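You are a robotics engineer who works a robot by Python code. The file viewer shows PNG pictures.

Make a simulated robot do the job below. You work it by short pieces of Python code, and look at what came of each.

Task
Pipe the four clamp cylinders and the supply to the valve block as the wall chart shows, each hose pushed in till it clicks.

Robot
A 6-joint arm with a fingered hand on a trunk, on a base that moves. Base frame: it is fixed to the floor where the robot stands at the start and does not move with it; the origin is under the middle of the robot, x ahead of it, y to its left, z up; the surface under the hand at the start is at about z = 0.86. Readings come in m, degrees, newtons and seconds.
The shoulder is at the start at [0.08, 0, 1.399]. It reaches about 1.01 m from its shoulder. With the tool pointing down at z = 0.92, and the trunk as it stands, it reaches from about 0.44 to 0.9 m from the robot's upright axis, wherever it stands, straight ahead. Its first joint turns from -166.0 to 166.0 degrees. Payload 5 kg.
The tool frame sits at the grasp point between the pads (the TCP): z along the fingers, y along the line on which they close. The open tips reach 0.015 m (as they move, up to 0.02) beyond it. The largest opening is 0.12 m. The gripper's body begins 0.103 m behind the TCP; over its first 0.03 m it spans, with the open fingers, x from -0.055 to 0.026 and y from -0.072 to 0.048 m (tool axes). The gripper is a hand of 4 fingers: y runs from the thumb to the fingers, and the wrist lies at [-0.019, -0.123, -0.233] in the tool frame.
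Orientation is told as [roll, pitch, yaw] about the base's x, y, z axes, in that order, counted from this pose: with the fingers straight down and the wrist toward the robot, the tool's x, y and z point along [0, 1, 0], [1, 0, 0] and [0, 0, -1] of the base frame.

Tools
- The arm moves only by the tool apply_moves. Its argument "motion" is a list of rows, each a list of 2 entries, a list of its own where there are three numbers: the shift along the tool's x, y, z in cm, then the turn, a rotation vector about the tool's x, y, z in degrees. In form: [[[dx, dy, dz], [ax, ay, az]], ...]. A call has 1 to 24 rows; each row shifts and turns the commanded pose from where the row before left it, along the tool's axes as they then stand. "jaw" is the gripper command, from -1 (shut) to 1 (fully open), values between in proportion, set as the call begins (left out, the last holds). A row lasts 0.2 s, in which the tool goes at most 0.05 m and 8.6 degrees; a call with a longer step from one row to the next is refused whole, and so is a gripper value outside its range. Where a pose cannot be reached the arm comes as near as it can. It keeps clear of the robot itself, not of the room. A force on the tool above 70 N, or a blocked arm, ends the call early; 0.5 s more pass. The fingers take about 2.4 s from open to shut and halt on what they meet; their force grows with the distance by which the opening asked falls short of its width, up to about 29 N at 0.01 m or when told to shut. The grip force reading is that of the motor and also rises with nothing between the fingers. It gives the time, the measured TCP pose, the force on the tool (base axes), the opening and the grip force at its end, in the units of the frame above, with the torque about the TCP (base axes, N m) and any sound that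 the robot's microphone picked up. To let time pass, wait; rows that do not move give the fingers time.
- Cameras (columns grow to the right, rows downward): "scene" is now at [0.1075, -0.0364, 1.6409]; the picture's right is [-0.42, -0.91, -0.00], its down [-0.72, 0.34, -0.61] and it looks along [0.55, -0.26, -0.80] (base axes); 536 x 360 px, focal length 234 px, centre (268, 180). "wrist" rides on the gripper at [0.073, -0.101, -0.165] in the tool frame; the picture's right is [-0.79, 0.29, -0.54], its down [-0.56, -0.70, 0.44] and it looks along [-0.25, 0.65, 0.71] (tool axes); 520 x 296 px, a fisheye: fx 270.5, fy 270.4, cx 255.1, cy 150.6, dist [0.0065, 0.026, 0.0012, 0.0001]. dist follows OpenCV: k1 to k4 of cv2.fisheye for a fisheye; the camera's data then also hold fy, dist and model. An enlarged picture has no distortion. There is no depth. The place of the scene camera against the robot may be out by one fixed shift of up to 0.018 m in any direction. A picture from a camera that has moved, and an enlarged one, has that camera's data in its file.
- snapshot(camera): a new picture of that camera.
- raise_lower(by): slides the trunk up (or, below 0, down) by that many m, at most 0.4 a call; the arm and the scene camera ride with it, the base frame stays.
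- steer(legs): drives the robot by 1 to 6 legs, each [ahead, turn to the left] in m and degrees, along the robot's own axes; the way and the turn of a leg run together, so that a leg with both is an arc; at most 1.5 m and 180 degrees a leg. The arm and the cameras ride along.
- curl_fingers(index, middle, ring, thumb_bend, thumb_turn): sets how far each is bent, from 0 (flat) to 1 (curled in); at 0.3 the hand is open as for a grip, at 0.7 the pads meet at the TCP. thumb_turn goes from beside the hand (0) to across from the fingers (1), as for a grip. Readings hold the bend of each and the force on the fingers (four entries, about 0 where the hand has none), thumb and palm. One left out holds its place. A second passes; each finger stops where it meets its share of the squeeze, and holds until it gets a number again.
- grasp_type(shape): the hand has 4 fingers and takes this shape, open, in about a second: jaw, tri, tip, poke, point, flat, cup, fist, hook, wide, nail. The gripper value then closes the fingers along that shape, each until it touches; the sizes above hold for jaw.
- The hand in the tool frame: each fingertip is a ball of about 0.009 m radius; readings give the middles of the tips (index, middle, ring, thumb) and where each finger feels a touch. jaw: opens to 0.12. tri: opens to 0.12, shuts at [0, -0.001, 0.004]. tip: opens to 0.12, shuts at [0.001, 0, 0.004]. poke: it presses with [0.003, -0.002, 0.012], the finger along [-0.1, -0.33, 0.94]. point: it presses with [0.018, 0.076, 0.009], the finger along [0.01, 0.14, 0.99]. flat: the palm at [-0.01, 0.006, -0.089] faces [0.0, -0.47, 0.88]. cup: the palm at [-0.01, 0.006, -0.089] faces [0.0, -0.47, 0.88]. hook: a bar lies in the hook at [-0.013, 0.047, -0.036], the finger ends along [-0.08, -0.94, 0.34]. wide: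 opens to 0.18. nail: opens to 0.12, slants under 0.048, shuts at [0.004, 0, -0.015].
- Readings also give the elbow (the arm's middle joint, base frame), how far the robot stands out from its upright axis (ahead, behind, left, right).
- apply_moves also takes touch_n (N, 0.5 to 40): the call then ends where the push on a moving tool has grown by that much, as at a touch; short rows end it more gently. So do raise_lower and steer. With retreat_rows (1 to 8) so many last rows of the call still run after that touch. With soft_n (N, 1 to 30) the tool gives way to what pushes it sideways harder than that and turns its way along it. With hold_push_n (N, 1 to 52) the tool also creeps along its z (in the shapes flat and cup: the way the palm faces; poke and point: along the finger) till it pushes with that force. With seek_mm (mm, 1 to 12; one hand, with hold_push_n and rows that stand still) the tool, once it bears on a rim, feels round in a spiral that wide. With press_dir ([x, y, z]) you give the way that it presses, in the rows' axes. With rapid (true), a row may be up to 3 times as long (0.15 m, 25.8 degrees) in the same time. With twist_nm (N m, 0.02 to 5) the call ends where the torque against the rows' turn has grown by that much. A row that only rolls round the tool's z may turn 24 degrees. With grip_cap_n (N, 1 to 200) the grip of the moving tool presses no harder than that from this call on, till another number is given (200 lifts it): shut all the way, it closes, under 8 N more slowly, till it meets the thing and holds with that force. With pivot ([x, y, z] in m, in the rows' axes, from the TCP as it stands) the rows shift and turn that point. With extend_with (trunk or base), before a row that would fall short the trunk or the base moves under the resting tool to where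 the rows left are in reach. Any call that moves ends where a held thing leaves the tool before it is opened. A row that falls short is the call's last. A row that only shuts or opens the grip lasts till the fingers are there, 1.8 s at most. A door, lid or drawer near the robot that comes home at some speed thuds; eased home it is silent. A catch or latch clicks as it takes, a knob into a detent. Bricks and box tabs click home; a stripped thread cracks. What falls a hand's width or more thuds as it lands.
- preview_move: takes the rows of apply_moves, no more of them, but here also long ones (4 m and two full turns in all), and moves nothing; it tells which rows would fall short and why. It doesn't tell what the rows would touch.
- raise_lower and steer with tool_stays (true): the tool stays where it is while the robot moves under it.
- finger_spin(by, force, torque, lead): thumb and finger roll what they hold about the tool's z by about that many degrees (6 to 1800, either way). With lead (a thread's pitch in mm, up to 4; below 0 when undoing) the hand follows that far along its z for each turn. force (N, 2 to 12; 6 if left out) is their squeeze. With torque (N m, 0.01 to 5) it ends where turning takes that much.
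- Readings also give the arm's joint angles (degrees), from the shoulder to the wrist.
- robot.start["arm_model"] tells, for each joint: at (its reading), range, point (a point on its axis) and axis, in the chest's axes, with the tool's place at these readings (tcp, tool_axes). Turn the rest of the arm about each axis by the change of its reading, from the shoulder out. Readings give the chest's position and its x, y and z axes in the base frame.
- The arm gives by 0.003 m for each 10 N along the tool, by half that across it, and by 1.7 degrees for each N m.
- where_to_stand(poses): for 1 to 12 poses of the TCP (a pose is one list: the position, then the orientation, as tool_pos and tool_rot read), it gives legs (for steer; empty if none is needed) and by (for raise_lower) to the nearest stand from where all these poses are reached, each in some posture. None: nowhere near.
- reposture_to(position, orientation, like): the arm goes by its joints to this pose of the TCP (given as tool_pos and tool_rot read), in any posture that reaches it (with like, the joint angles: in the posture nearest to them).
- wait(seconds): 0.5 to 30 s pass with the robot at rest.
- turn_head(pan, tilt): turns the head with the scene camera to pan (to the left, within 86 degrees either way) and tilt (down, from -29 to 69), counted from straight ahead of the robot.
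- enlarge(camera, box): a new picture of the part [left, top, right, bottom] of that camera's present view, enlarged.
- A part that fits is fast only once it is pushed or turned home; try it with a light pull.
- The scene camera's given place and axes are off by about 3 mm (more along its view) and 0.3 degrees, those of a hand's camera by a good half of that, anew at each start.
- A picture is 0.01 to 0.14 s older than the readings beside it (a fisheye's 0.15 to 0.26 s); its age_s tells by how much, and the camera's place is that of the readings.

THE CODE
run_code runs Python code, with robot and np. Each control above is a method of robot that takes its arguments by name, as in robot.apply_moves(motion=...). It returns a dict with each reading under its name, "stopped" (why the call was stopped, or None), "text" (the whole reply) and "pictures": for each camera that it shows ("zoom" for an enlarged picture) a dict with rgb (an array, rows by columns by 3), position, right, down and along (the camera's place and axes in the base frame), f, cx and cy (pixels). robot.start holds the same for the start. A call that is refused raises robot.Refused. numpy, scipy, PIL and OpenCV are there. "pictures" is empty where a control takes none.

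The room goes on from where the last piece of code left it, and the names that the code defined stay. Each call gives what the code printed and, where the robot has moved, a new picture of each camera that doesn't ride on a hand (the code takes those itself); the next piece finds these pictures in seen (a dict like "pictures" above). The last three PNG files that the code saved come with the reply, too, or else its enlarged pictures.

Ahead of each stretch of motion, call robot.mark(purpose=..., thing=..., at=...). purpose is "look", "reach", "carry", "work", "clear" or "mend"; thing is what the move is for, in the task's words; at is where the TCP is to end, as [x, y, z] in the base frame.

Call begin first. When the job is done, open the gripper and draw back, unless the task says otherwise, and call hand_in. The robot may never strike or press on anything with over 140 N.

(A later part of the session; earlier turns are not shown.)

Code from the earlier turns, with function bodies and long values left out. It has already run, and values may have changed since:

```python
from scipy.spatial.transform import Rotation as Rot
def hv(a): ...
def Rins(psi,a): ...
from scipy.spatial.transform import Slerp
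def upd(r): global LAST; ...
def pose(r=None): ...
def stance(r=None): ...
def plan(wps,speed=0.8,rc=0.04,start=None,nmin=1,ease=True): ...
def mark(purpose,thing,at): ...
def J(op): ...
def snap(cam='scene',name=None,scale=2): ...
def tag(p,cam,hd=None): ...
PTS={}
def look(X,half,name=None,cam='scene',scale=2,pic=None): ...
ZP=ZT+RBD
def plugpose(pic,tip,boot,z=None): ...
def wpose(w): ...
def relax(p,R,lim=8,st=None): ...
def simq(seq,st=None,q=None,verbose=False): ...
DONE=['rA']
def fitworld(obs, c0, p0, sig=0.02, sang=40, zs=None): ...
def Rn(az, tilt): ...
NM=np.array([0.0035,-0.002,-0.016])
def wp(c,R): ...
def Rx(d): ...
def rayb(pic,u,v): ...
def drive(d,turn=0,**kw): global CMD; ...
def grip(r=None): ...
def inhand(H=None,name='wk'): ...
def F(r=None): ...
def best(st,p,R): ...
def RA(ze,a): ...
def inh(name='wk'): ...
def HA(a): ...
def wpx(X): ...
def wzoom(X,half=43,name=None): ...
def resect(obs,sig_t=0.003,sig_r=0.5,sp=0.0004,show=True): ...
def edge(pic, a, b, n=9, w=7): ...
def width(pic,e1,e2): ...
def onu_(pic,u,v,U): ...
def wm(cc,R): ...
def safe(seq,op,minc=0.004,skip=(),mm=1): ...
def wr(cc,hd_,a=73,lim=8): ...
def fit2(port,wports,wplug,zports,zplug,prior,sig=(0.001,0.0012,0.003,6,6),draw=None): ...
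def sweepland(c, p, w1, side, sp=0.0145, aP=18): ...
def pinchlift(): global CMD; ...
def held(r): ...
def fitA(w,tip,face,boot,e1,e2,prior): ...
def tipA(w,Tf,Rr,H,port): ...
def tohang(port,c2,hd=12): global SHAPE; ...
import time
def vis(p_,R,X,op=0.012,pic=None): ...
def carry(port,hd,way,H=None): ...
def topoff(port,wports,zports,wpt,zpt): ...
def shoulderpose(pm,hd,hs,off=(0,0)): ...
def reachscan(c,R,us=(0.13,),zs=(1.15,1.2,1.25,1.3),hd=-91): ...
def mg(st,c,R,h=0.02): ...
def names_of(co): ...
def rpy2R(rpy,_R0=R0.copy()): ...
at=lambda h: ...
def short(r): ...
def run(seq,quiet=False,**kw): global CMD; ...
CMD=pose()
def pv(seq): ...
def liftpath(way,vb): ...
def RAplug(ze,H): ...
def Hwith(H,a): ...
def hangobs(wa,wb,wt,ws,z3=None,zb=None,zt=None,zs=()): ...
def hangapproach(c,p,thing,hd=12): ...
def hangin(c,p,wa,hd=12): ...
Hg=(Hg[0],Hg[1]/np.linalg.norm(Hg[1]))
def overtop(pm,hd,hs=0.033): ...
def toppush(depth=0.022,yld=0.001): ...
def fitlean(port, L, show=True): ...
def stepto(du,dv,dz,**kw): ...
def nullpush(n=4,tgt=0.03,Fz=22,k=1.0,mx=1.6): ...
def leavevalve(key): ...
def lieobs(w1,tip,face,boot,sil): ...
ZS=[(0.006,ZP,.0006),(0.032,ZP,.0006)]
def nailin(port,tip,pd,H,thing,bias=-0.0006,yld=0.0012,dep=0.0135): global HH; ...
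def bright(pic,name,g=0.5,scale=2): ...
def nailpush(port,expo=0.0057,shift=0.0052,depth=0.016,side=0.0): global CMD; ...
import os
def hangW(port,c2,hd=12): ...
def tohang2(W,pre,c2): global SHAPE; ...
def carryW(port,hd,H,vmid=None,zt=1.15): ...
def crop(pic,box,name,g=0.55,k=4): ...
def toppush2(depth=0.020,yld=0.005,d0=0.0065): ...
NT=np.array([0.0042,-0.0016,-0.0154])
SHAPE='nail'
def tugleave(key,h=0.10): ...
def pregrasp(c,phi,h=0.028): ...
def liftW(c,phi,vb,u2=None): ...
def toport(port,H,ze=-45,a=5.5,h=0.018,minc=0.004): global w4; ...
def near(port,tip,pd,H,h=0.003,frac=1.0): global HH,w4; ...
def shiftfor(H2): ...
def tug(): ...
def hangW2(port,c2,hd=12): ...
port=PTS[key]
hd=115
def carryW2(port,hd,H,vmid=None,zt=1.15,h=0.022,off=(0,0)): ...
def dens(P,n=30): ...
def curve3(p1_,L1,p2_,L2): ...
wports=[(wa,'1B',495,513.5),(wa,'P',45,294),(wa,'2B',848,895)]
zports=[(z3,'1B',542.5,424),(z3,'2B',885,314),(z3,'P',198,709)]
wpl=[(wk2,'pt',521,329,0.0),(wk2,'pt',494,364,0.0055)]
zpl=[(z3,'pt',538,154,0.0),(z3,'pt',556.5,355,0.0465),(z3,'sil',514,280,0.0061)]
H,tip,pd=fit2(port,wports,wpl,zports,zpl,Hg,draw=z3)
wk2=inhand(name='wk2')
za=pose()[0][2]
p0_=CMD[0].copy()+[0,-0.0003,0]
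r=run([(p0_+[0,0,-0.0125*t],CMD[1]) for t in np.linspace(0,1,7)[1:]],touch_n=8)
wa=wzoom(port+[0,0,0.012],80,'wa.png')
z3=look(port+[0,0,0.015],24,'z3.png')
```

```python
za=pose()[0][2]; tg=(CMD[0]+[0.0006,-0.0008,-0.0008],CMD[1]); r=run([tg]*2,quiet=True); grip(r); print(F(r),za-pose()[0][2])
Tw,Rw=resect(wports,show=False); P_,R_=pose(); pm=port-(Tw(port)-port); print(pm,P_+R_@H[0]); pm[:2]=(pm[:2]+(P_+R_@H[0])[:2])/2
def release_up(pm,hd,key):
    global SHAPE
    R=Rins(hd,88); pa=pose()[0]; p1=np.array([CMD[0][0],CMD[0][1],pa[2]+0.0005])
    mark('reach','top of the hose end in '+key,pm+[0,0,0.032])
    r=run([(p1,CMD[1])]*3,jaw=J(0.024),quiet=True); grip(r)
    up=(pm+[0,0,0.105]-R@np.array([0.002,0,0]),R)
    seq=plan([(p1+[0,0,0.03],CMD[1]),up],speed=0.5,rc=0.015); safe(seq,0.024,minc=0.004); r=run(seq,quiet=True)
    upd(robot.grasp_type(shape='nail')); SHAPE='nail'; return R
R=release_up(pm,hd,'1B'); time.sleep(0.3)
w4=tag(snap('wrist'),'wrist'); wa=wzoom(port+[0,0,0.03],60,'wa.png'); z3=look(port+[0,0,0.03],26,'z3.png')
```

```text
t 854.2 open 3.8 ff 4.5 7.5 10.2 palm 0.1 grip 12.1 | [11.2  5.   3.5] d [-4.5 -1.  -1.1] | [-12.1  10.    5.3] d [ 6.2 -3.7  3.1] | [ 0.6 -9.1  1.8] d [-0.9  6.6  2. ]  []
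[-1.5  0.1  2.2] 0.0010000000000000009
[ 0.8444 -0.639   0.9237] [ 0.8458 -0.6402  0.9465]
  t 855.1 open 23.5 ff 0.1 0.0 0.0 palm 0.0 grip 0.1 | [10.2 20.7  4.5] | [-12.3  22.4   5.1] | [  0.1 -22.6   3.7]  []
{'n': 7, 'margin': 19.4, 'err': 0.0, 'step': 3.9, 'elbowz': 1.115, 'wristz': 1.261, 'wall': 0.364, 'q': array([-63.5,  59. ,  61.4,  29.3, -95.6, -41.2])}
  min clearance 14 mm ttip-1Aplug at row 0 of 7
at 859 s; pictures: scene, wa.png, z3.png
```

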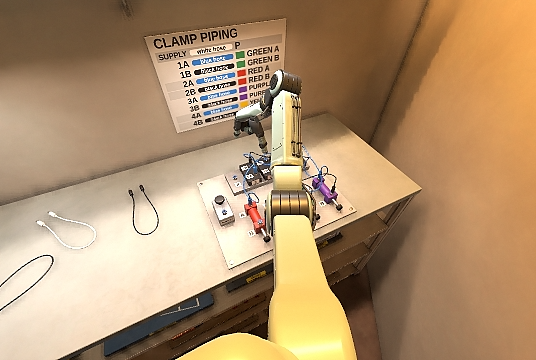

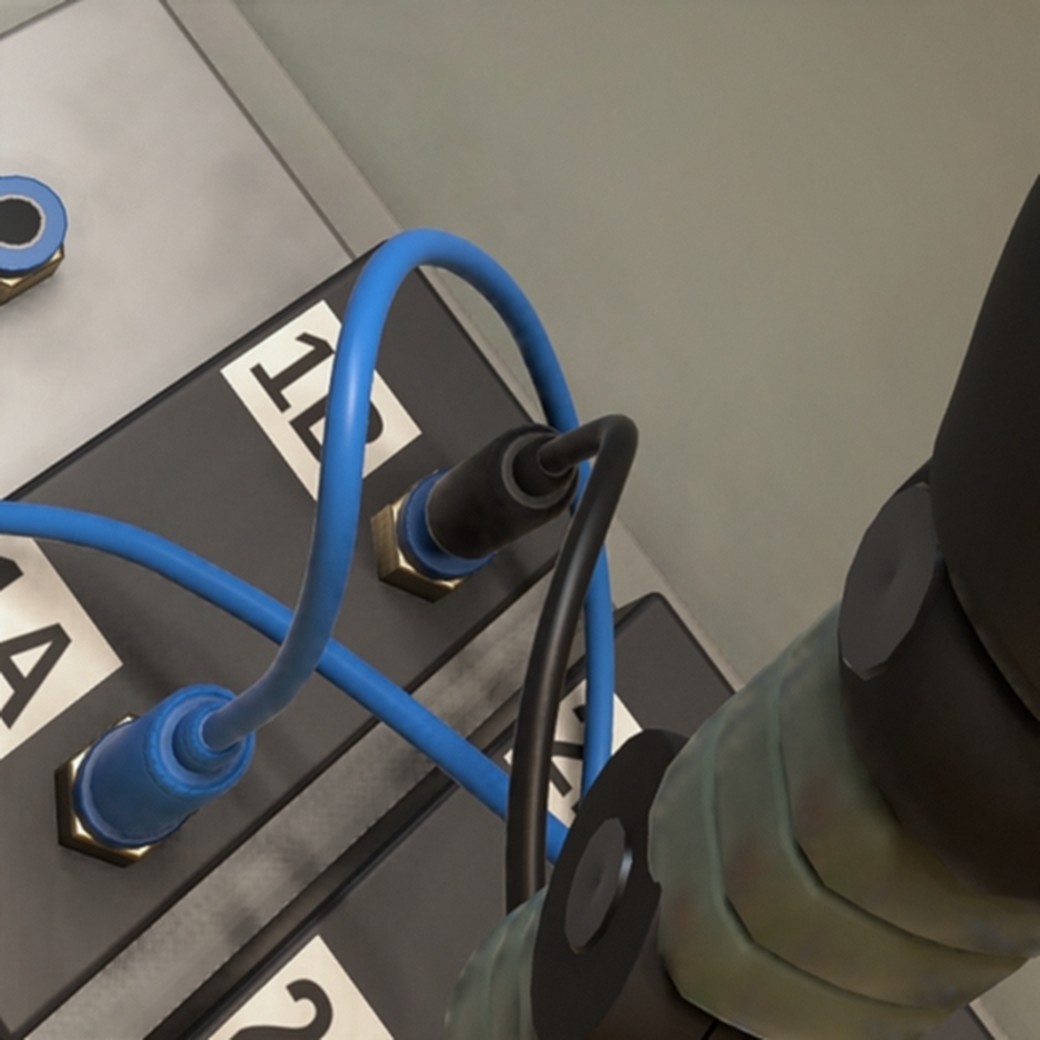

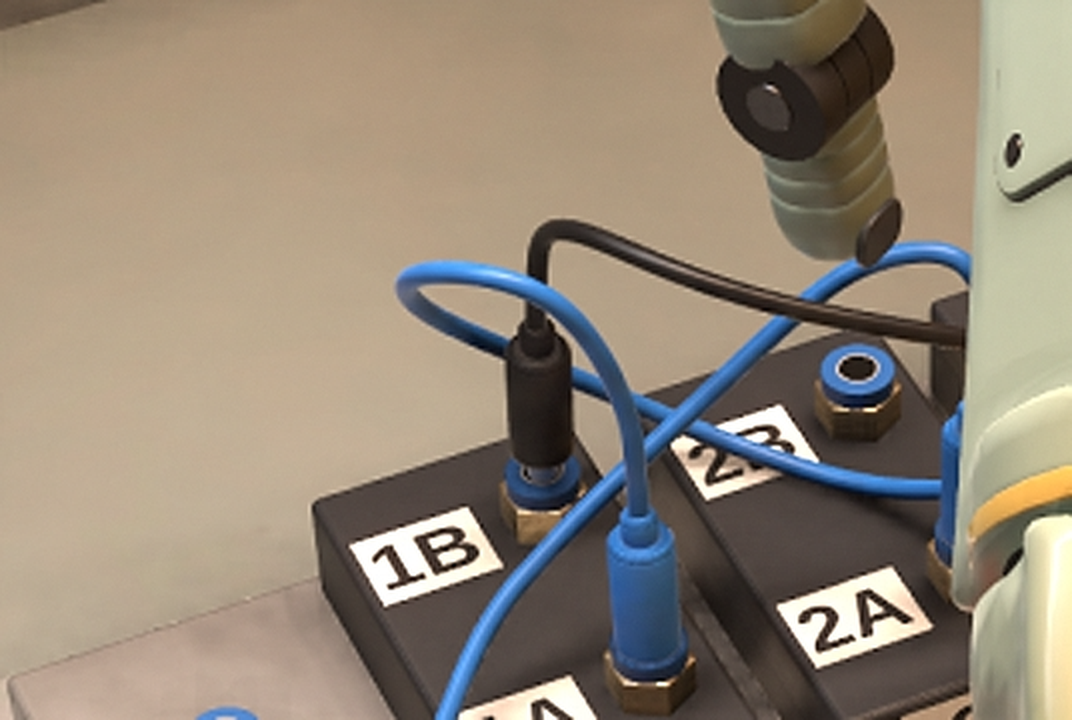

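```python
curve3(wa,[(600,435),(612,480),(580,560),(550,650),(532,760),(527,880)],z3,[(537,325),(538,260),(548,235),(570,229),(620,248),(700,281),(800,308),(960,332)])
for h_ in (135,145,155,165,175):
    for a_ in (88,80):
        R_=Rins(h_,a_); print(h_,a_,best(stance(),pm+[0,0,0.04]-R_@NT,R_),best(stance(),pm+[0,0,0.1]-R_@NT,R_))
```

```text
(600, 435) [array([-4.,  0., 51.]), array([-14.,   1.,  70.])]
(612, 480) [array([-17.,  -3.,  72.])]
(580, 560) [array([-27.,  -7.,  74.])]
(550, 650) [array([-36., -11.,  76.])]
(532, 760) [array([-43., -18.,  74.])]
(527, 880) [array([-49., -26.,  72.])]
135 88 (26, array([-63.,  65.,  34.,  36., -89., -69.])) (20, array([-63.,  67.,  40.,  36., -95., -64.]))
135 80 None None
145 88 None None
145 80 None None
155 88 None None
155 80 None None
165 88 None None
165 80 None None
175 88 None None
175 80 None None
at 859 s; pictures: none, as the robot has not moved
```

```python
def nailover(pm,hd2,offx=-0.006,h=0.046):
    global w4
    R=Rins(hd2,88); tg=(pm+[0,0,h]-R@NT,R); p0_,R0_=CMD[0].copy(),CMD[1]; sl=Slerp([0,1],Rot.from_matrix([R0_,R]))
    ts=[0,0,0.05,0.12,0.22,0.35,0.5,0.65,0.8,0.92,1,1]; rs=[0.15,0.35,0.6,0.8,1,1,1,1,1,1,1,1]; os_=[0.2,0.4,0.7,1,1,1,1,1,0.8,0.4,0,0]
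    seq=[(p0_+(tg[0]-p0_)*t+R[:,0]*offx*o,sl(s_).as_matrix()) for t,s_,o in zip(ts,rs,os_)]; safe(seq,0.024,minc=0.004); pv(seq)
    r=run(seq,jaw=J(0.024)); grip(r); time.sleep(0.3); w4=tag(snap('wrist'),'wrist'); return R
R=nailover(pm,135)
z3=look(port+[0,0,0.026],24,'z3.png'); wa=wzoom(port+[0,0,0.025],45,'wa.png'); bright(wa,'wa.png',0.5)
```

```text
{'n': 12, 'margin': 19.1, 'err': 0.0, 'step': 5.9, 'elbowz': 1.131, 'wristz': 1.261, 'wall': 0.325, 'q': array([-62.7,  65.1,  35.4,  35.6, -89.5, -68.3])}
  min clearance 23 mm thumb-2Aplug at row 10 of 12
every row is in reach
t 863.2 p [ 0.8503 -0.6431  0.9538] F [-0.1 -0.1  0.1] grip 0.0 q [-62.6  65.2  35.2  35.5 -89.1 -68.5] stop: None []
  err mm [ 1.5 -2.  -0.3] deg 0.30
  t 863.2 open 23.9 ff 0.0 0.1 0.0 palm 0.1 grip 0.0 | [  3.7  22.3 -14.9] | [  2.7 -22.3 -17.3]  []
at 863 s; pictures: scene, z3.png, wa.png
```

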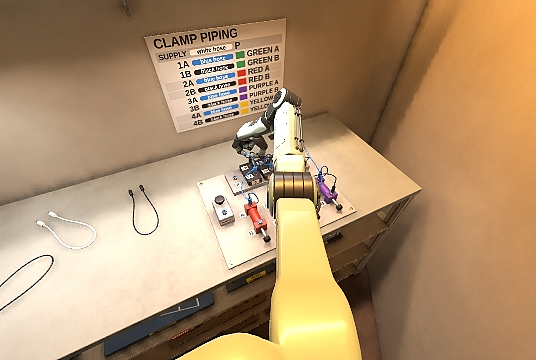

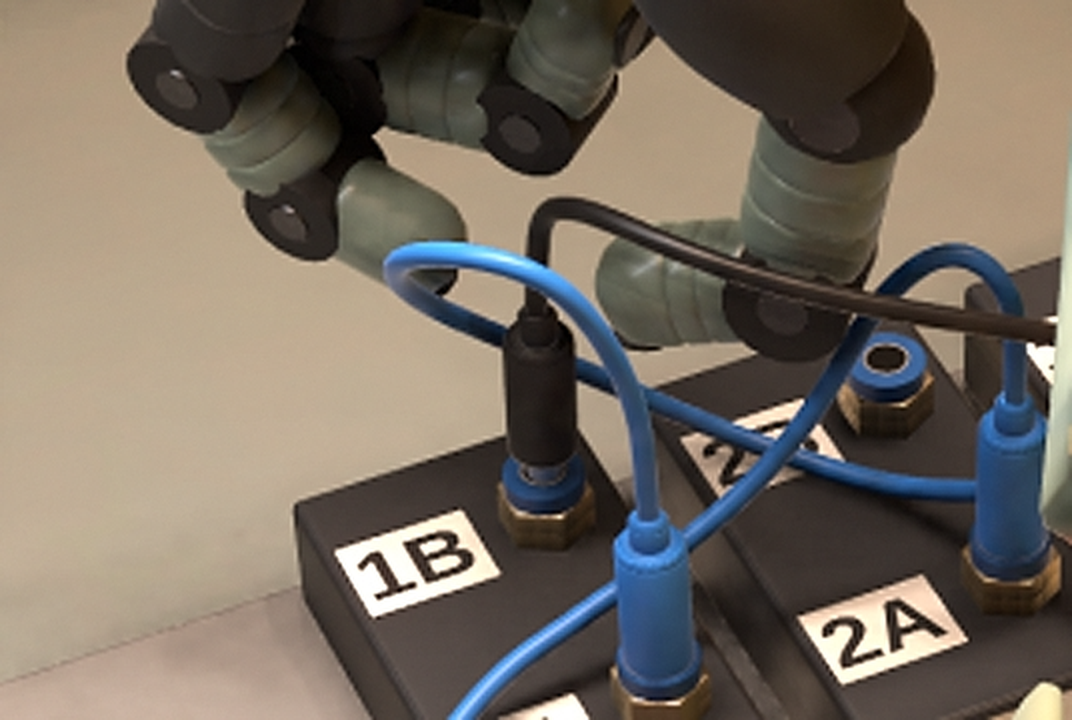

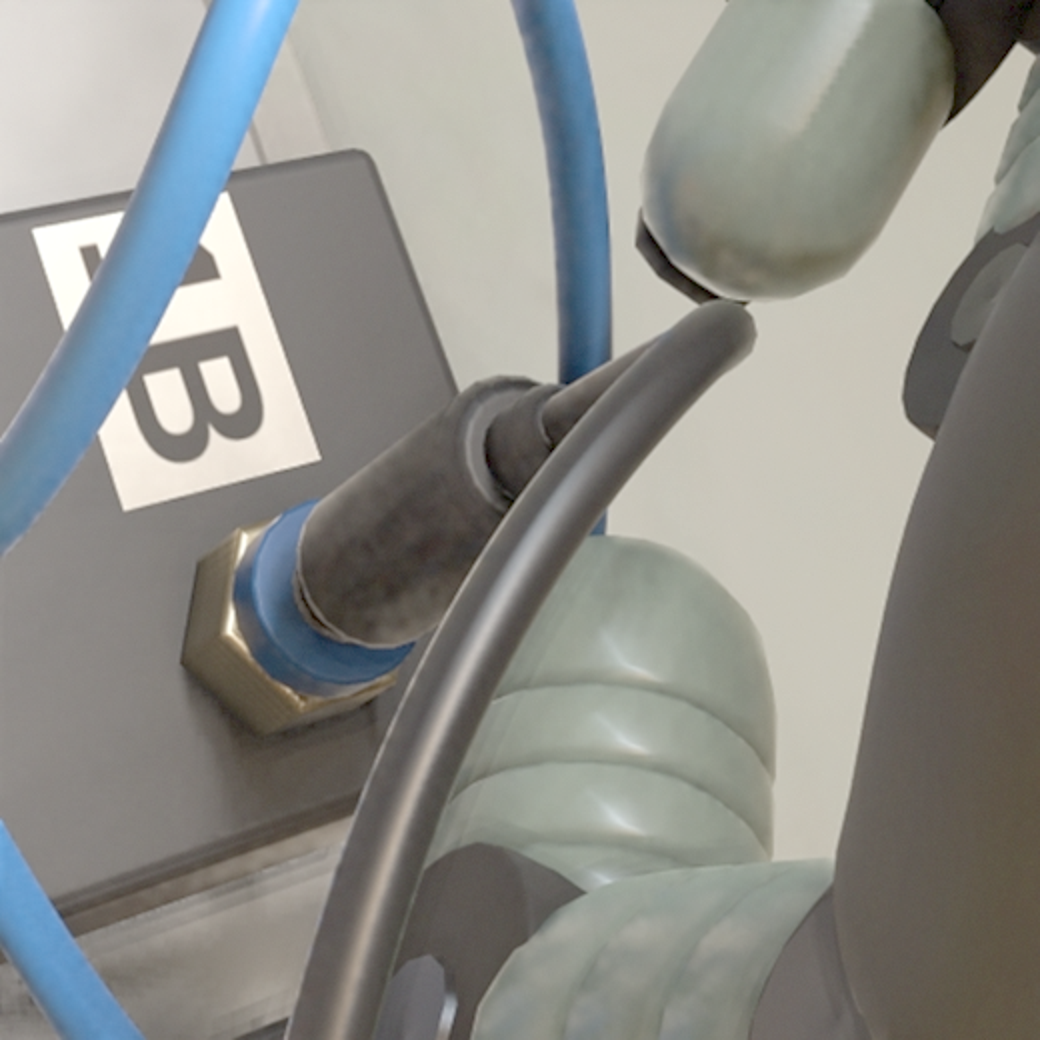

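```python
c_,p_=fitworld(hangobs(wa,(573,421),None,[(340,484),(455,402)],z3,(537,312),None,[(503,350),(508,440),(574,350),(578,430)])+[(z3,'pt',544,468,0.0395)],port+[0,0,0.021],[0,0,-1.],sig=0.003,sang=4)
P_,R_=wpose(wa); top_=c_-p_*0.018; a1=R_.T@(top_-P_); print('boot top in tool',a1*1000)
o,d=rayb(wa,573,421); X=o+d*(pm[2]+0.039-o[2])/d[2]; a2=R_.T@(X-P_); print(X,a2*1000)
```

```text
C [ 0.8432 -0.6399  0.9481] p [ 0.068   0.0057 -0.9977] az 4.8 el -86.1 sd mm [1.3 0.6 1.5] deg [0.4 0.8] maxres 1.4
boot top in tool [  8.94    -2.266  -11.2232]
[ 0.8435 -0.6391  0.9627] [ 8.4127 -0.5045 -7.909 ]
at 863 s; pictures: none, as the robot has not moved
```

```python
def nailpress(key,dx,dy,dz=-0.001):
    R=CMD[1]; mark('work','hose end into port '+key,CMD[0]+[0,0,-0.014])
    tg=(CMD[0]+R[:,0]*dx+R[:,1]*dy+[0,0,dz],R)
    r=run([tg]*4,jaw=-1,grip_cap_n=10,quiet=True); grip(r); print(F(r))
    p2=CMD[0].copy(); za=pose()[0][2]
    r=run([(p2+[0,0,-d],R) for d in np.linspace(0,0.010,6)[1:]],touch_n=12,quiet=True); grip(r); print(F(r),'descended',za-pose()[0][2]); return r
def nailhome(dep=0.012):
    f=F(); p2=CMD[0].copy(); za=pose()[0][2]; sh=np.clip(np.array([f[0],f[1],0])*0.0007,-0.002,0.002)
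    r=run([(p2+sh*min(1,2*t)+[0,0,-dep*t],CMD[1]) for t in np.linspace(0,1,7)[1:]]+[(p2+sh+[0,0,-dep],CMD[1])],touch_n=16,quiet=True); grip(r); print(F(r),'descended',za-pose()[0][2]); return r
r=nailpress('1B',0.0033,0.0004)
f=F()
if np.hypot(f[0],f[1])<2.2 and f[2]>5: r=nailhome()
time.sleep(0.3); z3=look(port+[0,0,0.022],22,'z3.png')
```

```text
t 865.2 open 0.0 ff 4.0 0.0 0.0 palm 0.1 grip 5.4 | [  6.    7.5 -12.9] d [-3.8 -5.5  7.7] | [  1.7 -12.3 -16.8]  []
[0.7 0.7 0.4]
  t 866.5 open 0.7 ff 7.1 0.1 1.5 palm 0.0 grip 5.2 | [  5.7   8.5 -13.1] d [-3.9 -6.4  5.8] | [  1.7 -12.3 -16.8] d [-3.7  8.   8.3]  []
[ 2.1  2.6 10.8] descended 0.0038000000000000256
at 867 s; pictures: scene, z3.png
```

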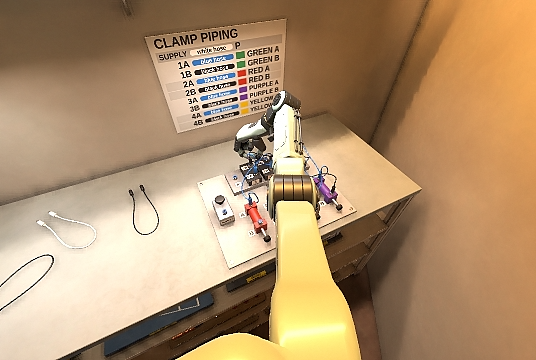

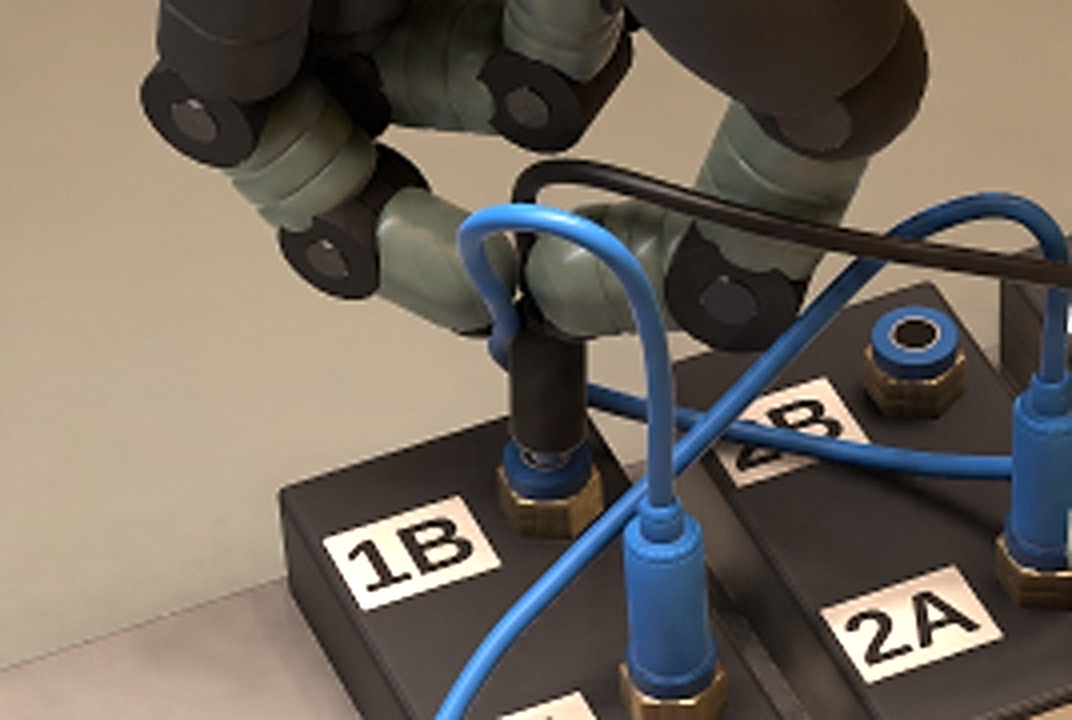

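```python
r=nailhome(); time.sleep(0.3); z3=look(port+[0,0,0.022],22,'z3.png')
```

```text
t 870.7 open 1.8 ff 14.1 0.0 10.8 palm 0.0 grip 10.0 | [  5.2   9.  -13.7] d [-2.5 -7.5  7.6] | [  2.2 -10.  -18.6] d [1.  2.3 8.4]  [('heard', 'snap')]
[ 0.5  2.3 17.1] descended 0.007900000000000018
at 871 s; pictures: scene, z3.png
```

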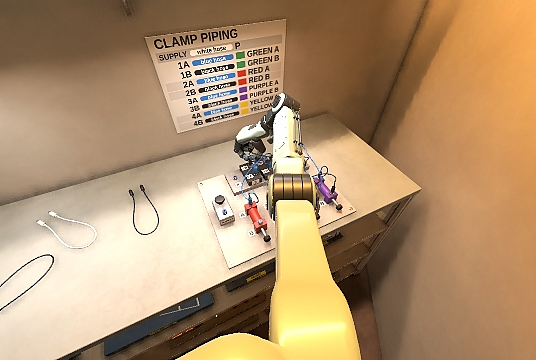

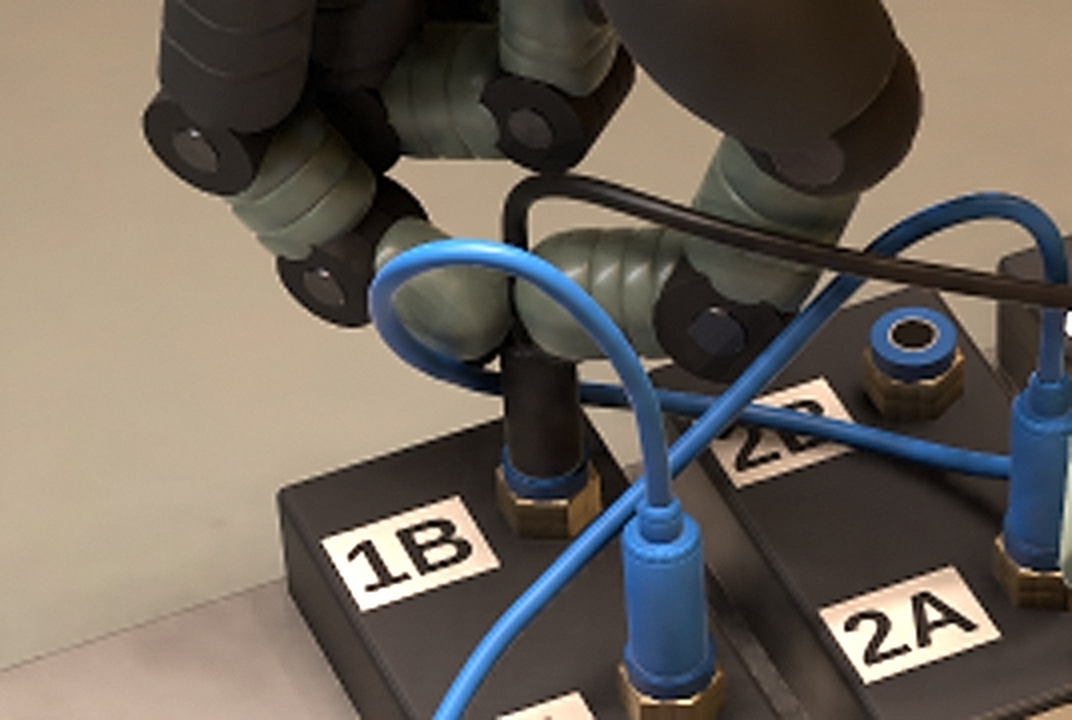

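```python
DONE.append('1B')
p1,Rq=tugleave('1B'); time.sleep(0.2); z3=look(port+[0,0,0.026],24,'z3.png')
zk=look(np.array([0.95,-0.21,ZP]),24,'zk.png'); bright(zk,'zk.png',0.7)
```

```text
pull [ 1.9 -0.2 -0.3]
  t 873.1 open 25.2 ff 0.0 0.0 0.0 palm 0.0 grip 0.0 | [  3.7  22.7 -15.5] | [  3.2 -21.6 -17. ]  []
at 873 s; pictures: scene, z3.png, zk.png
```

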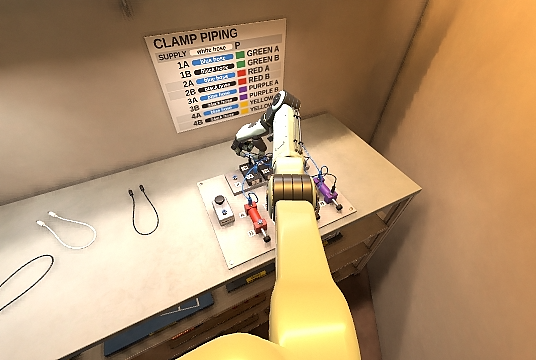

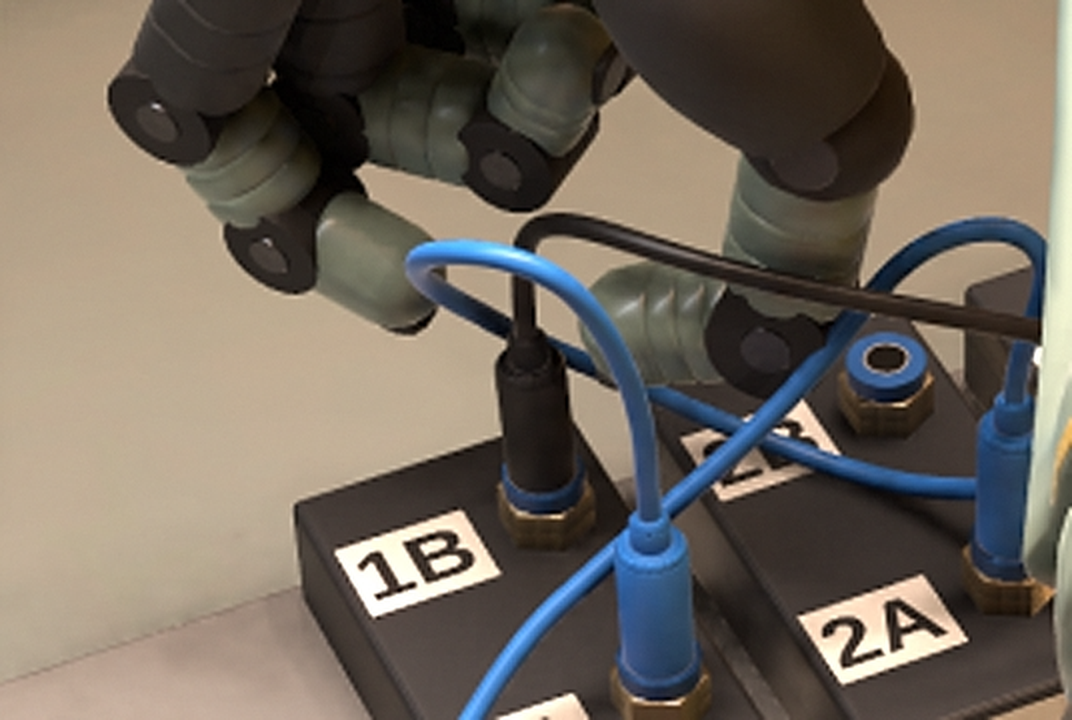

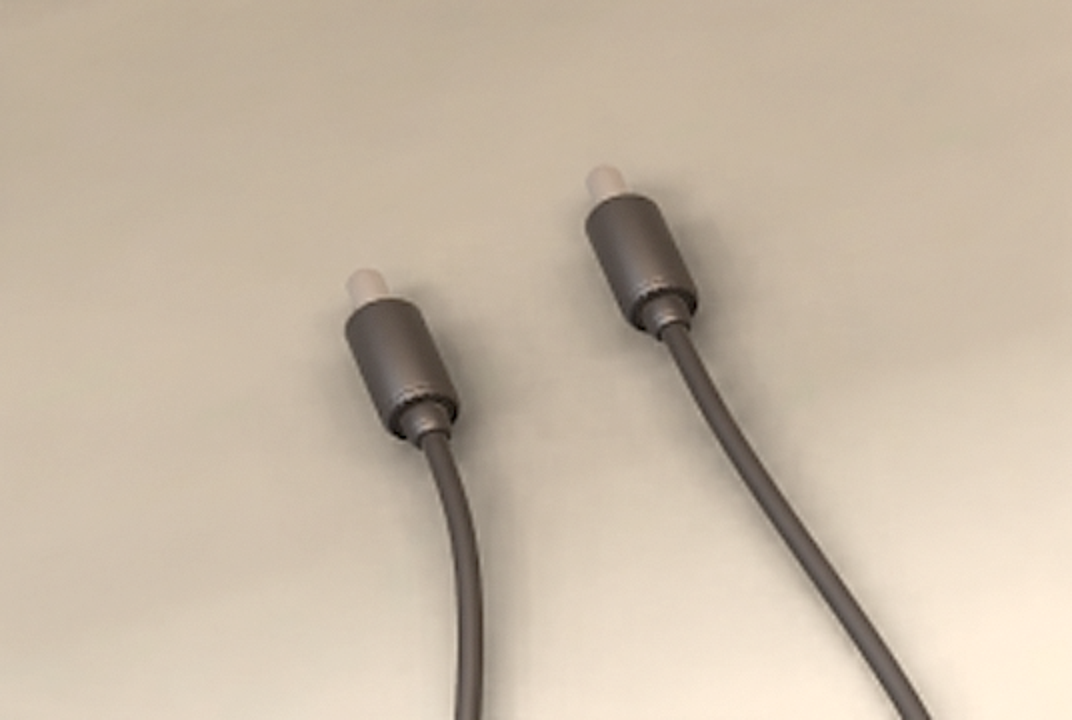

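```python
cL,phL=plugpose(zk,(365,283),(432,437)); cR,phR=plugpose(zk,(604,180),(672,328))
st=stance()
for c_,ph_ in ((cL,phL),(cR,phR)):
  for dv in (0.2,0.25,0.3,0.35):
    s_=(st[0],c_[1]+dv,st[2],st[3])
    print(dv,best(s_,*wp(c_+[0,0,0.0],Rn(ph_,-18))),best(s_,*wp(c_+[0,0,0.1],Rn(ph_+8,-12))))
```

```text
plug [ 0.9555 -0.1896  0.8665] phi 10.2 len 0.0435
plug [ 0.9631 -0.23    0.8665] phi 9.5 len 0.0430
0.2 (17, array([-88.,  63.,  19., -37., -63.,  96.])) (37, array([-88.,  62.,  39., -31., -78.,  74.]))
0.25 None (35, array([-84.,  64.,  37., -30., -75.,  71.]))
0.3 None (29, array([-80.,  66.,  31., -29., -71.,  69.]))
0.35 None (13, array([-76.,  74.,  15., -29., -61.,  70.]))
0.2 None (31, array([-88.,  65.,  33., -32., -76.,  76.]))
0.25 None (27, array([-84.,  67.,  29., -31., -72.,  74.]))
0.3 None (18, array([-80.,  71.,  20., -30., -66.,  73.]))
0.35 None None
at 873 s; pictures: none, as the robot has not moved
```

```python
def liftW2(c,phi,vb,u2,st):
    def w(cc,R): 
        R2=relax(np.array(cc)-R@NM,R,8,st)[1]; return wp(cc,R2)
    v2=min(c[1]-0.01,vb-0.30)
    return [w([c[0]-0.01,c[1],0.96],Rn(phi+8,-12)),w([(c[0]+u2)/2-0.02,(c[1]+v2)/2,1.12],Rn(max(phi+15,40),12)),w([u2,v2,1.28],Rn(90,50)),w([u2-0.05,min(c[1]-0.02,vb-0.34),1.335],RA(-62,14)),w([0.56,vb-0.50,1.335],RA(-55,12)),w([0.43,vb-0.52,1.31],RA(-48,10)),w([0.41,vb-0.455,1.07],RA(-42,10))]
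for zc in (1.30,1.27,1.24,1.21):
  for dv in (0.15,0.2,0.25,0.3):
    s_=(st[0],cL[1]+dv,st[2],zc); b=best(s_,*wp(cL+[0,0,-0.002],Rn(phL,-18)))
    if not b: print(zc,dv,None); continue
    try:
        W=liftW2(cL,phL,s_[1],0.78,s_); seq=plan(W,speed=0.85,rc=0.05,start=wp(cL+[0,0,0.02],Rn(phL,-18))); o=simq(seq,s_,b[1]); print(zc,dv,b,o['margin'],o['err'],o['elbowz'],o['wristz'],o['step'])
    except Exception as e: print(zc,dv,b,e)
```

```text
1.3 0.15 (11, array([-93.,  66.,  13., -40., -62., 102.])) 8.2 0.0 1.07 1.432 19.7
1.3 0.2 (14, array([-88.,  64.,  16., -38., -61.,  98.])) 8.7 0.0 1.07 1.433 17.1
1.3 0.25 None
1.3 0.3 None
1.27 0.15 (28, array([-93.,  60.,  30., -37., -71.,  95.])) 8.4 0.0 1.065 1.432 10.7
1.27 0.2 (28, array([-88.,  60.,  30., -35., -69.,  91.])) 8.2 0.0 1.065 1.433 10.5
1.27 0.25 (25, array([-84.,  62.,  27., -34., -65.,  89.])) 8.1 0.0 1.065 1.433 10.2
1.27 0.3 (14, array([-81.,  67.,  16., -35., -58.,  89.])) 9.1 0.0 1.065 1.433 15.4
1.24 0.15 (34, array([-93.,  60.,  36., -36., -76.,  91.])) 8.2 0.0 1.065 1.432 10.7
1.24 0.2 (35, array([-88.,  59.,  37., -34., -74.,  88.])) 8.2 0.0 1.065 1.433 10.4
1.24 0.25 (32, array([-84.,  60.,  34., -33., -71.,  85.])) 8.1 0.0 1.065 1.433 10.2
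1.24 0.3 (27, array([-81.,  63.,  29., -32., -66.,  83.])) 8.2 0.0 1.065 1.433 9.8
1.21 0.15 (35, array([-93.,  60.,  41., -35., -80.,  88.])) 7.3 0.0 1.046 1.429 11.0
1.21 0.2 (37, array([-88.,  60.,  41., -34., -78.,  85.])) 7.3 0.0 1.045 1.429 10.8
1.21 0.25 (37, array([-84.,  61.,  39., -32., -75.,  82.])) 7.3 0.0 1.05 1.429 10.5
1.21 0.3 (33, array([-81.,  63.,  35., -31., -71.,  80.])) 7.3 0.0 1.062 1.431 9.8
at 873 s; pictures: none, as the robot has not moved
```

```python
c,phi=cL,phL; vb=stance()[1]; dv=0.22
W=[(p1+[0,0,0.03]-Rq[:,0]*0.007,Rq),(p1+[0,0,0.10]-Rq[:,0]*0.008,Rq),relax([0.88,vb-dv,1.09],Rn(30,-16))]
seq=plan(W,speed=0.8,rc=0.03); safe(seq,0.024,minc=0.004); pv(seq)
r=run(seq)
mark('reach','black hose (yellow B to 4B)',c)
upd(robot.raise_lower(by=-0.03)); CMD=pose()
r=drive(-(c[1]+dv-vb))
w1=pregrasp(c,phi)
```

```text
{'n': 20, 'margin': 14.8, 'err': 0.0, 'step': 8.6, 'elbowz': 1.077, 'wristz': 1.309, 'wall': 0.324, 'q': array([ -82.8,   54.1,   81.9,  -20.7, -100.2,   48.1])}
  min clearance 11 mm ttip-1Bplug at row 0 of 20
every row is in reach
t 877.5 p [ 0.8809 -0.5593  1.089 ] F [-0.   0.1 -0.8] grip 0.1 q [-82.6  54.   81.8 -20.7 -99.8  48.2] stop: None []
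  err mm [ 0.9 -2.7 -1. ] deg 0.36
  stance [  0.133   0.037 -89.69    1.27 ] None t 881.5
{'n': 8, 'margin': 16.7, 'err': 0.0, 'step': 9.5, 'elbowz': 1.052, 'wristz': 1.266, 'wall': 0.263, 'q': array([-86.2,  60.1,  35.4, -33.6, -72. ,  86.3])}
  min clearance 24 mm ttip-table at row 7 of 8
every row is in reach
t 884.3 p [ 0.9583 -0.1913  0.8816] F [-0.6 -0.2 -0.4] grip 0.1 q [-86.3  60.3  35.4 -33.5 -72.2  86. ] stop: None []
  err mm [0.8 0.  3.4] deg 0.12
at 884 s; pictures: scene, w1.png
```

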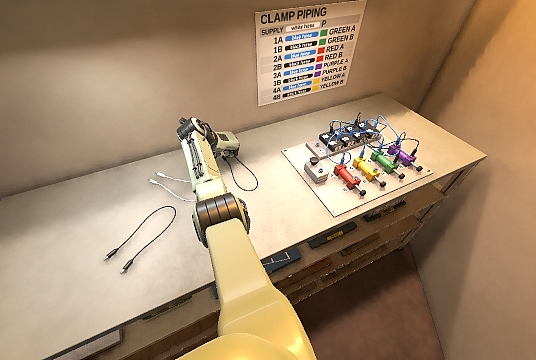

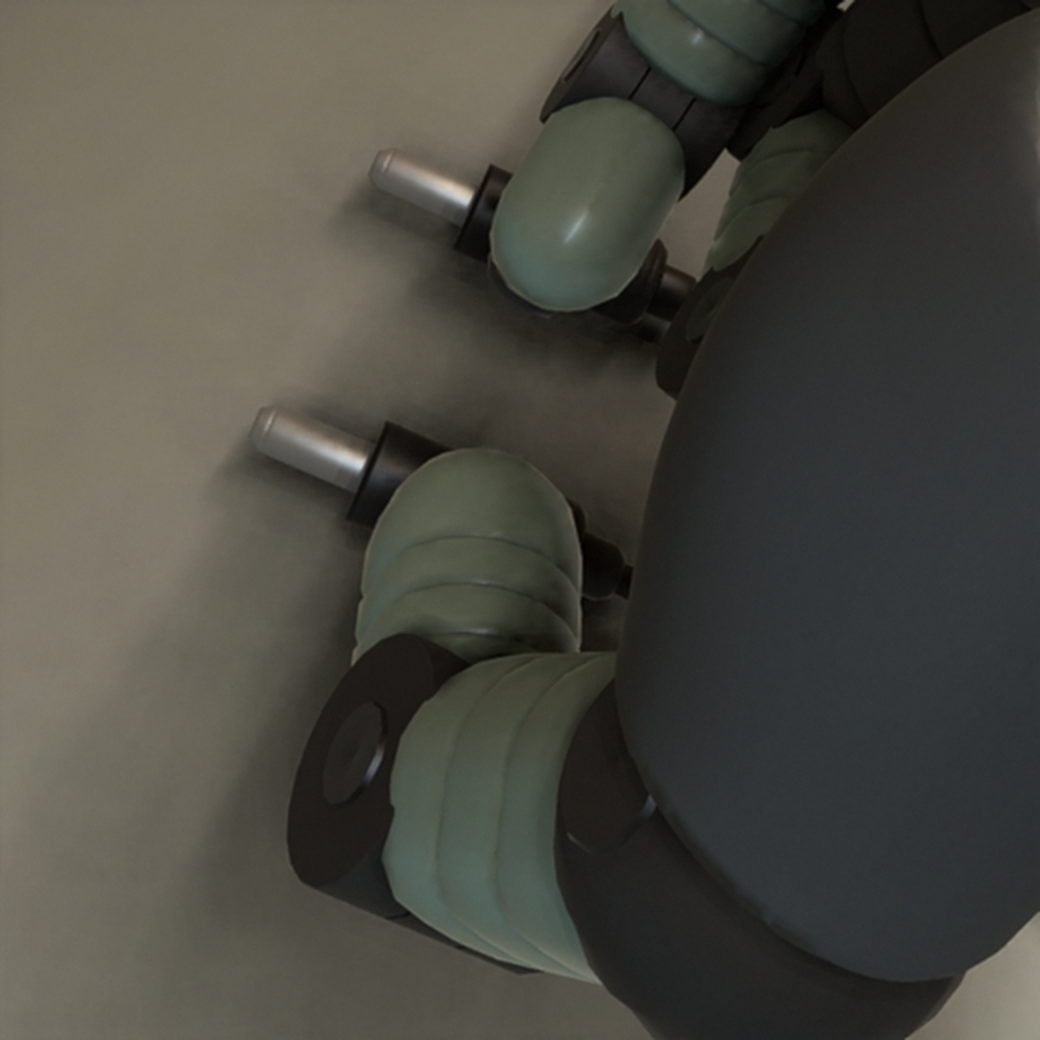

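```python
c,p=fitworld(lieobs(w1,(259,427),(367,470),(620,578),[(393,423),(440,445),(352,520),(370,528)]),c,hv(phi),0.01,10,zs=ZS)
r=sweepland(c,p,w1,-1)
time.sleep(0.2); wk=inh(); bright(wk,'wk.png',0.7)
```

```text
C [ 0.9535 -0.1915  0.8664] p [ 0.9858  0.166  -0.025 ] az 9.6 el -1.4 sd mm [0.8 0.9 0.4] deg [0.7 1.8] maxres 1.8
  tips [0.0036, 0.0197, -0.0149] [0.0031, -0.0219, -0.0152] ff [5.3, 0.0, 0.1, 0.0, 0.0, 0.0] touch [[-0.0012, 0.0432, -0.0149], None, None, None] open 0.0218 grip 0.1 F [0.3 1.2 3.8] z 0.874 0.8737 t 885.6 None []
  tips [0.0044, 0.0201, -0.0153] [0.0031, -0.0219, -0.0152] ff [0.0, 0.0, 0.1, 0.1, 1.7, 0.0] touch [None, None, None, [-0.0021, -0.0124, -0.0059]] open 0.0226 grip 0.1 F [0.6 0.7 2. ] z 0.8704 0.87 t 887.0 stopped in row 4: the force on the tool changed by as much as was asked; the commanded pose now lies on the row's line, as far along as the tool got []
at 887 s; pictures: scene, wk.png
```

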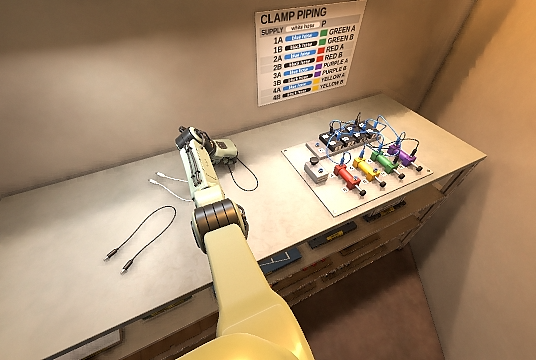

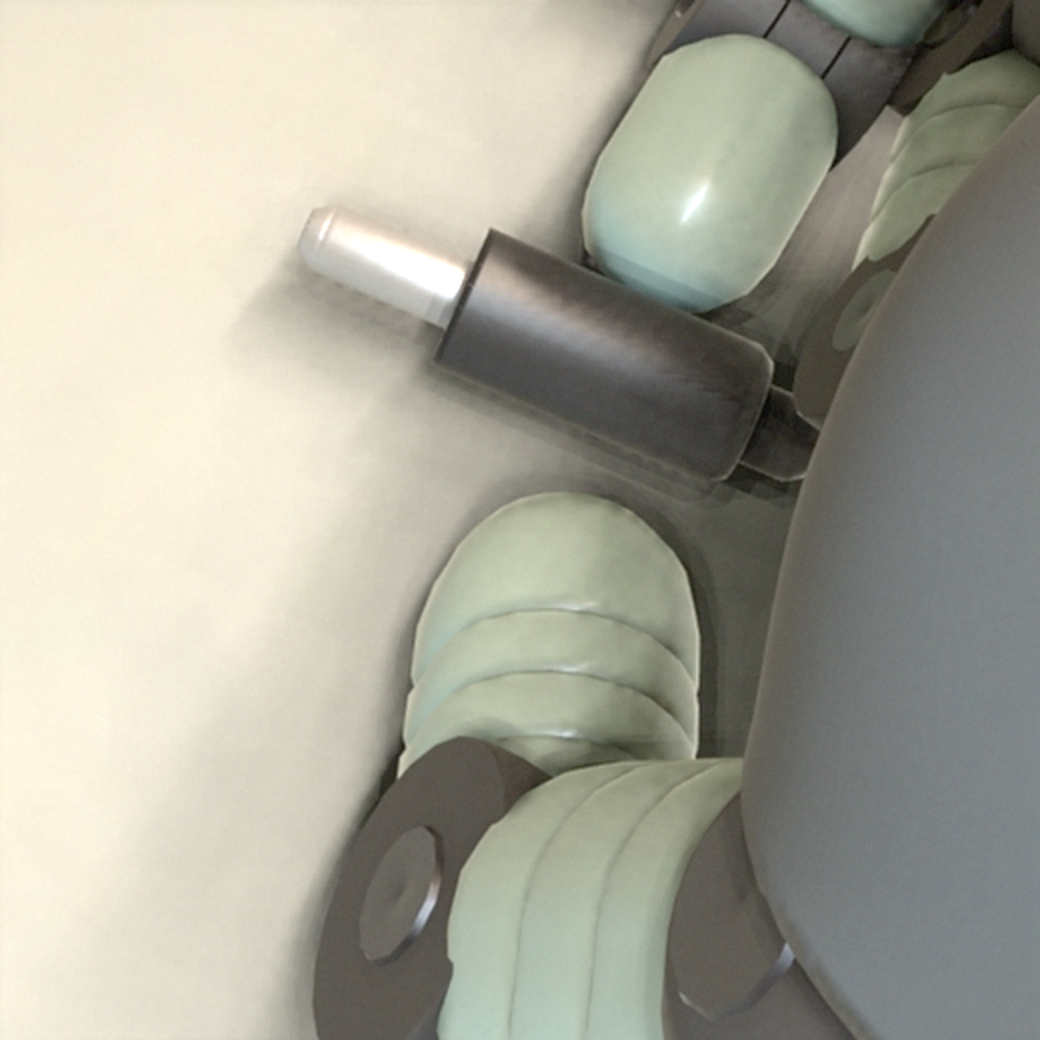

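```python
r=pinchlift(); print(held(r)); time.sleep(0.25); wk=inh(); bright(wk,'wk.png',0.7)
key='yB'; port=PTS[key]; vb=stance()[1]; thing='black hose to yellow B'
```

```text
tips [0.0049, 0.0098, -0.015] [0.0023, -0.0145, -0.017] ff [5.5, 0.1, 0.0, 0.0, 6.2, 0.0] touch [[0.0024, 0.0049, -0.0117], None, None, [0.0025, -0.0085, -0.0136]] open 0.0066 grip 5.9 F [-0.4 -0.4  2.8] z 0.8686 0.8697 t 889.2 None []
  t 890.3 open 5.1 ff 2.7 0.0 2.9 palm 0.1 grip 3.6 | [  5.    9.5 -13.3] d [-1.1 -5.7  1. ] | [  2.6 -16.2 -15.8] d [0.1 7.3 1.3]  []
True
at 890 s; pictures: scene, wk.png
```

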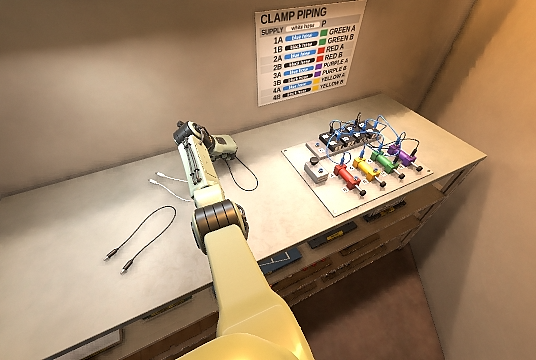

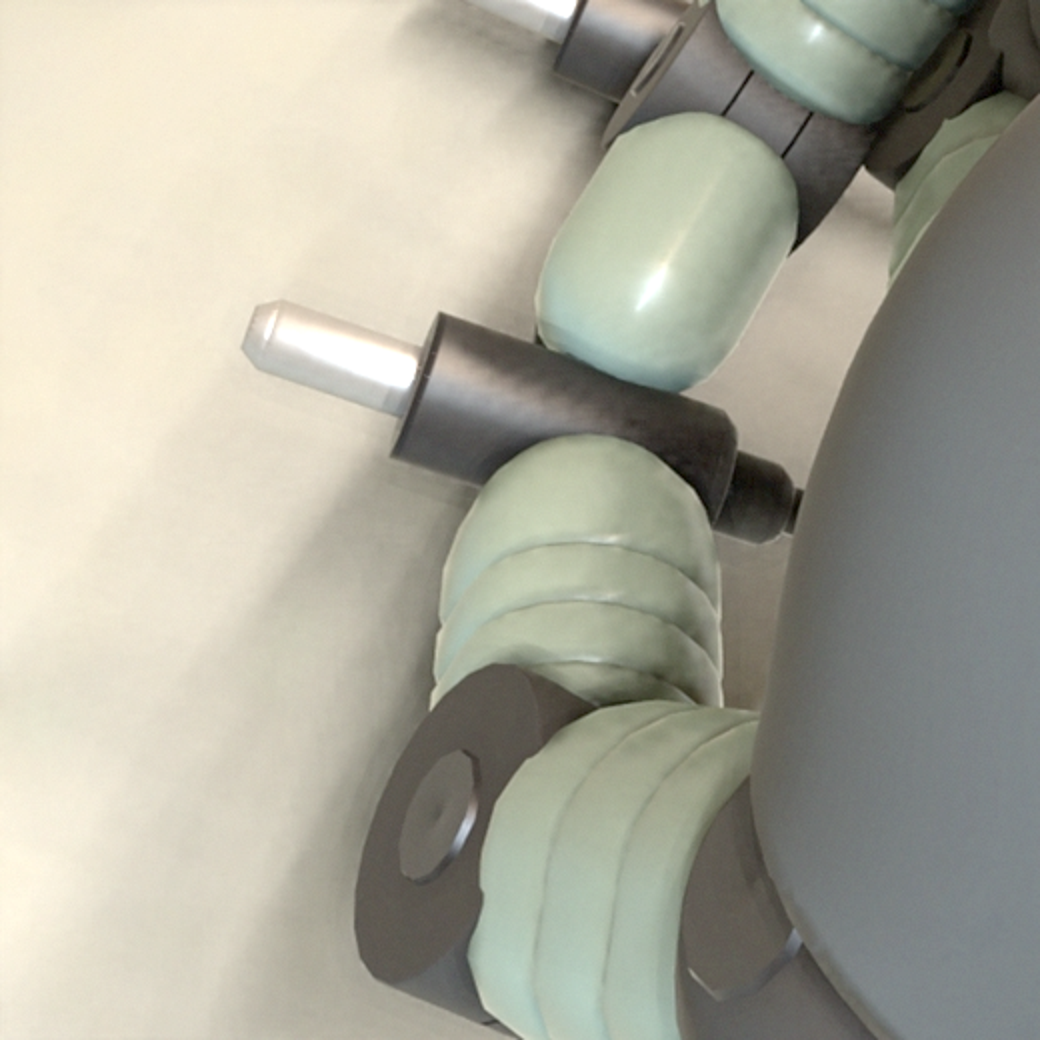

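```python
W=liftW2(c,phi,vb,0.78,stance()); seq=plan(W,speed=0.85,rc=0.05); safe(seq[2:],0.008,minc=0.004); pv(seq)
mark('carry',thing,port+[0,0,0.05])
r=run(seq); grip(r)
if held(r):
    r=drive(vb-(port[1]+0.42)); grip(r)
time.sleep(0.2); wk=inh(); bright(wk,'wk.png',0.7)
```

```text
{'n': 34, 'margin': 8.0, 'err': 0.0, 'step': 23.8, 'elbowz': 1.065, 'wristz': 1.433, 'wall': 0.276, 'q': array([  -6.6,    8.9,  136.3,   76. ,  -90. , -118. ])}
  min clearance 79 mm wrist-shelf at row 6 of 34
every row is in reach
t 899.3 p [ 0.4234 -0.426   1.0702] F [0.2 0.4 0.1] grip 3.9 q [  -6.8    8.6  136.4   76.1  -90.  -118.3] stop: None []
  err mm [-0.1  2.9 -0.5] deg 0.33
  t 899.3 open 3.0 ff 5.4 0.0 4.5 palm 0.0 grip 3.9 | [  5.    9.5 -13.3] d [-2.4 -7.5  3.4] | [  3.5 -14.9 -15.8] d [-0.4  7.4  3.1]  []
  stance [  0.134  -0.23  -89.695   1.27 ] None t 901.6
  t 901.6 open 3.0 ff 5.4 0.1 4.5 palm 0.0 grip 3.9 | [  5.    9.5 -13.3] d [-2.1 -6.2  4.3] | [  3.5 -14.9 -15.8] d [-0.2  7.2  4.1]  []
at 902 s; pictures: scene, wk.png
```

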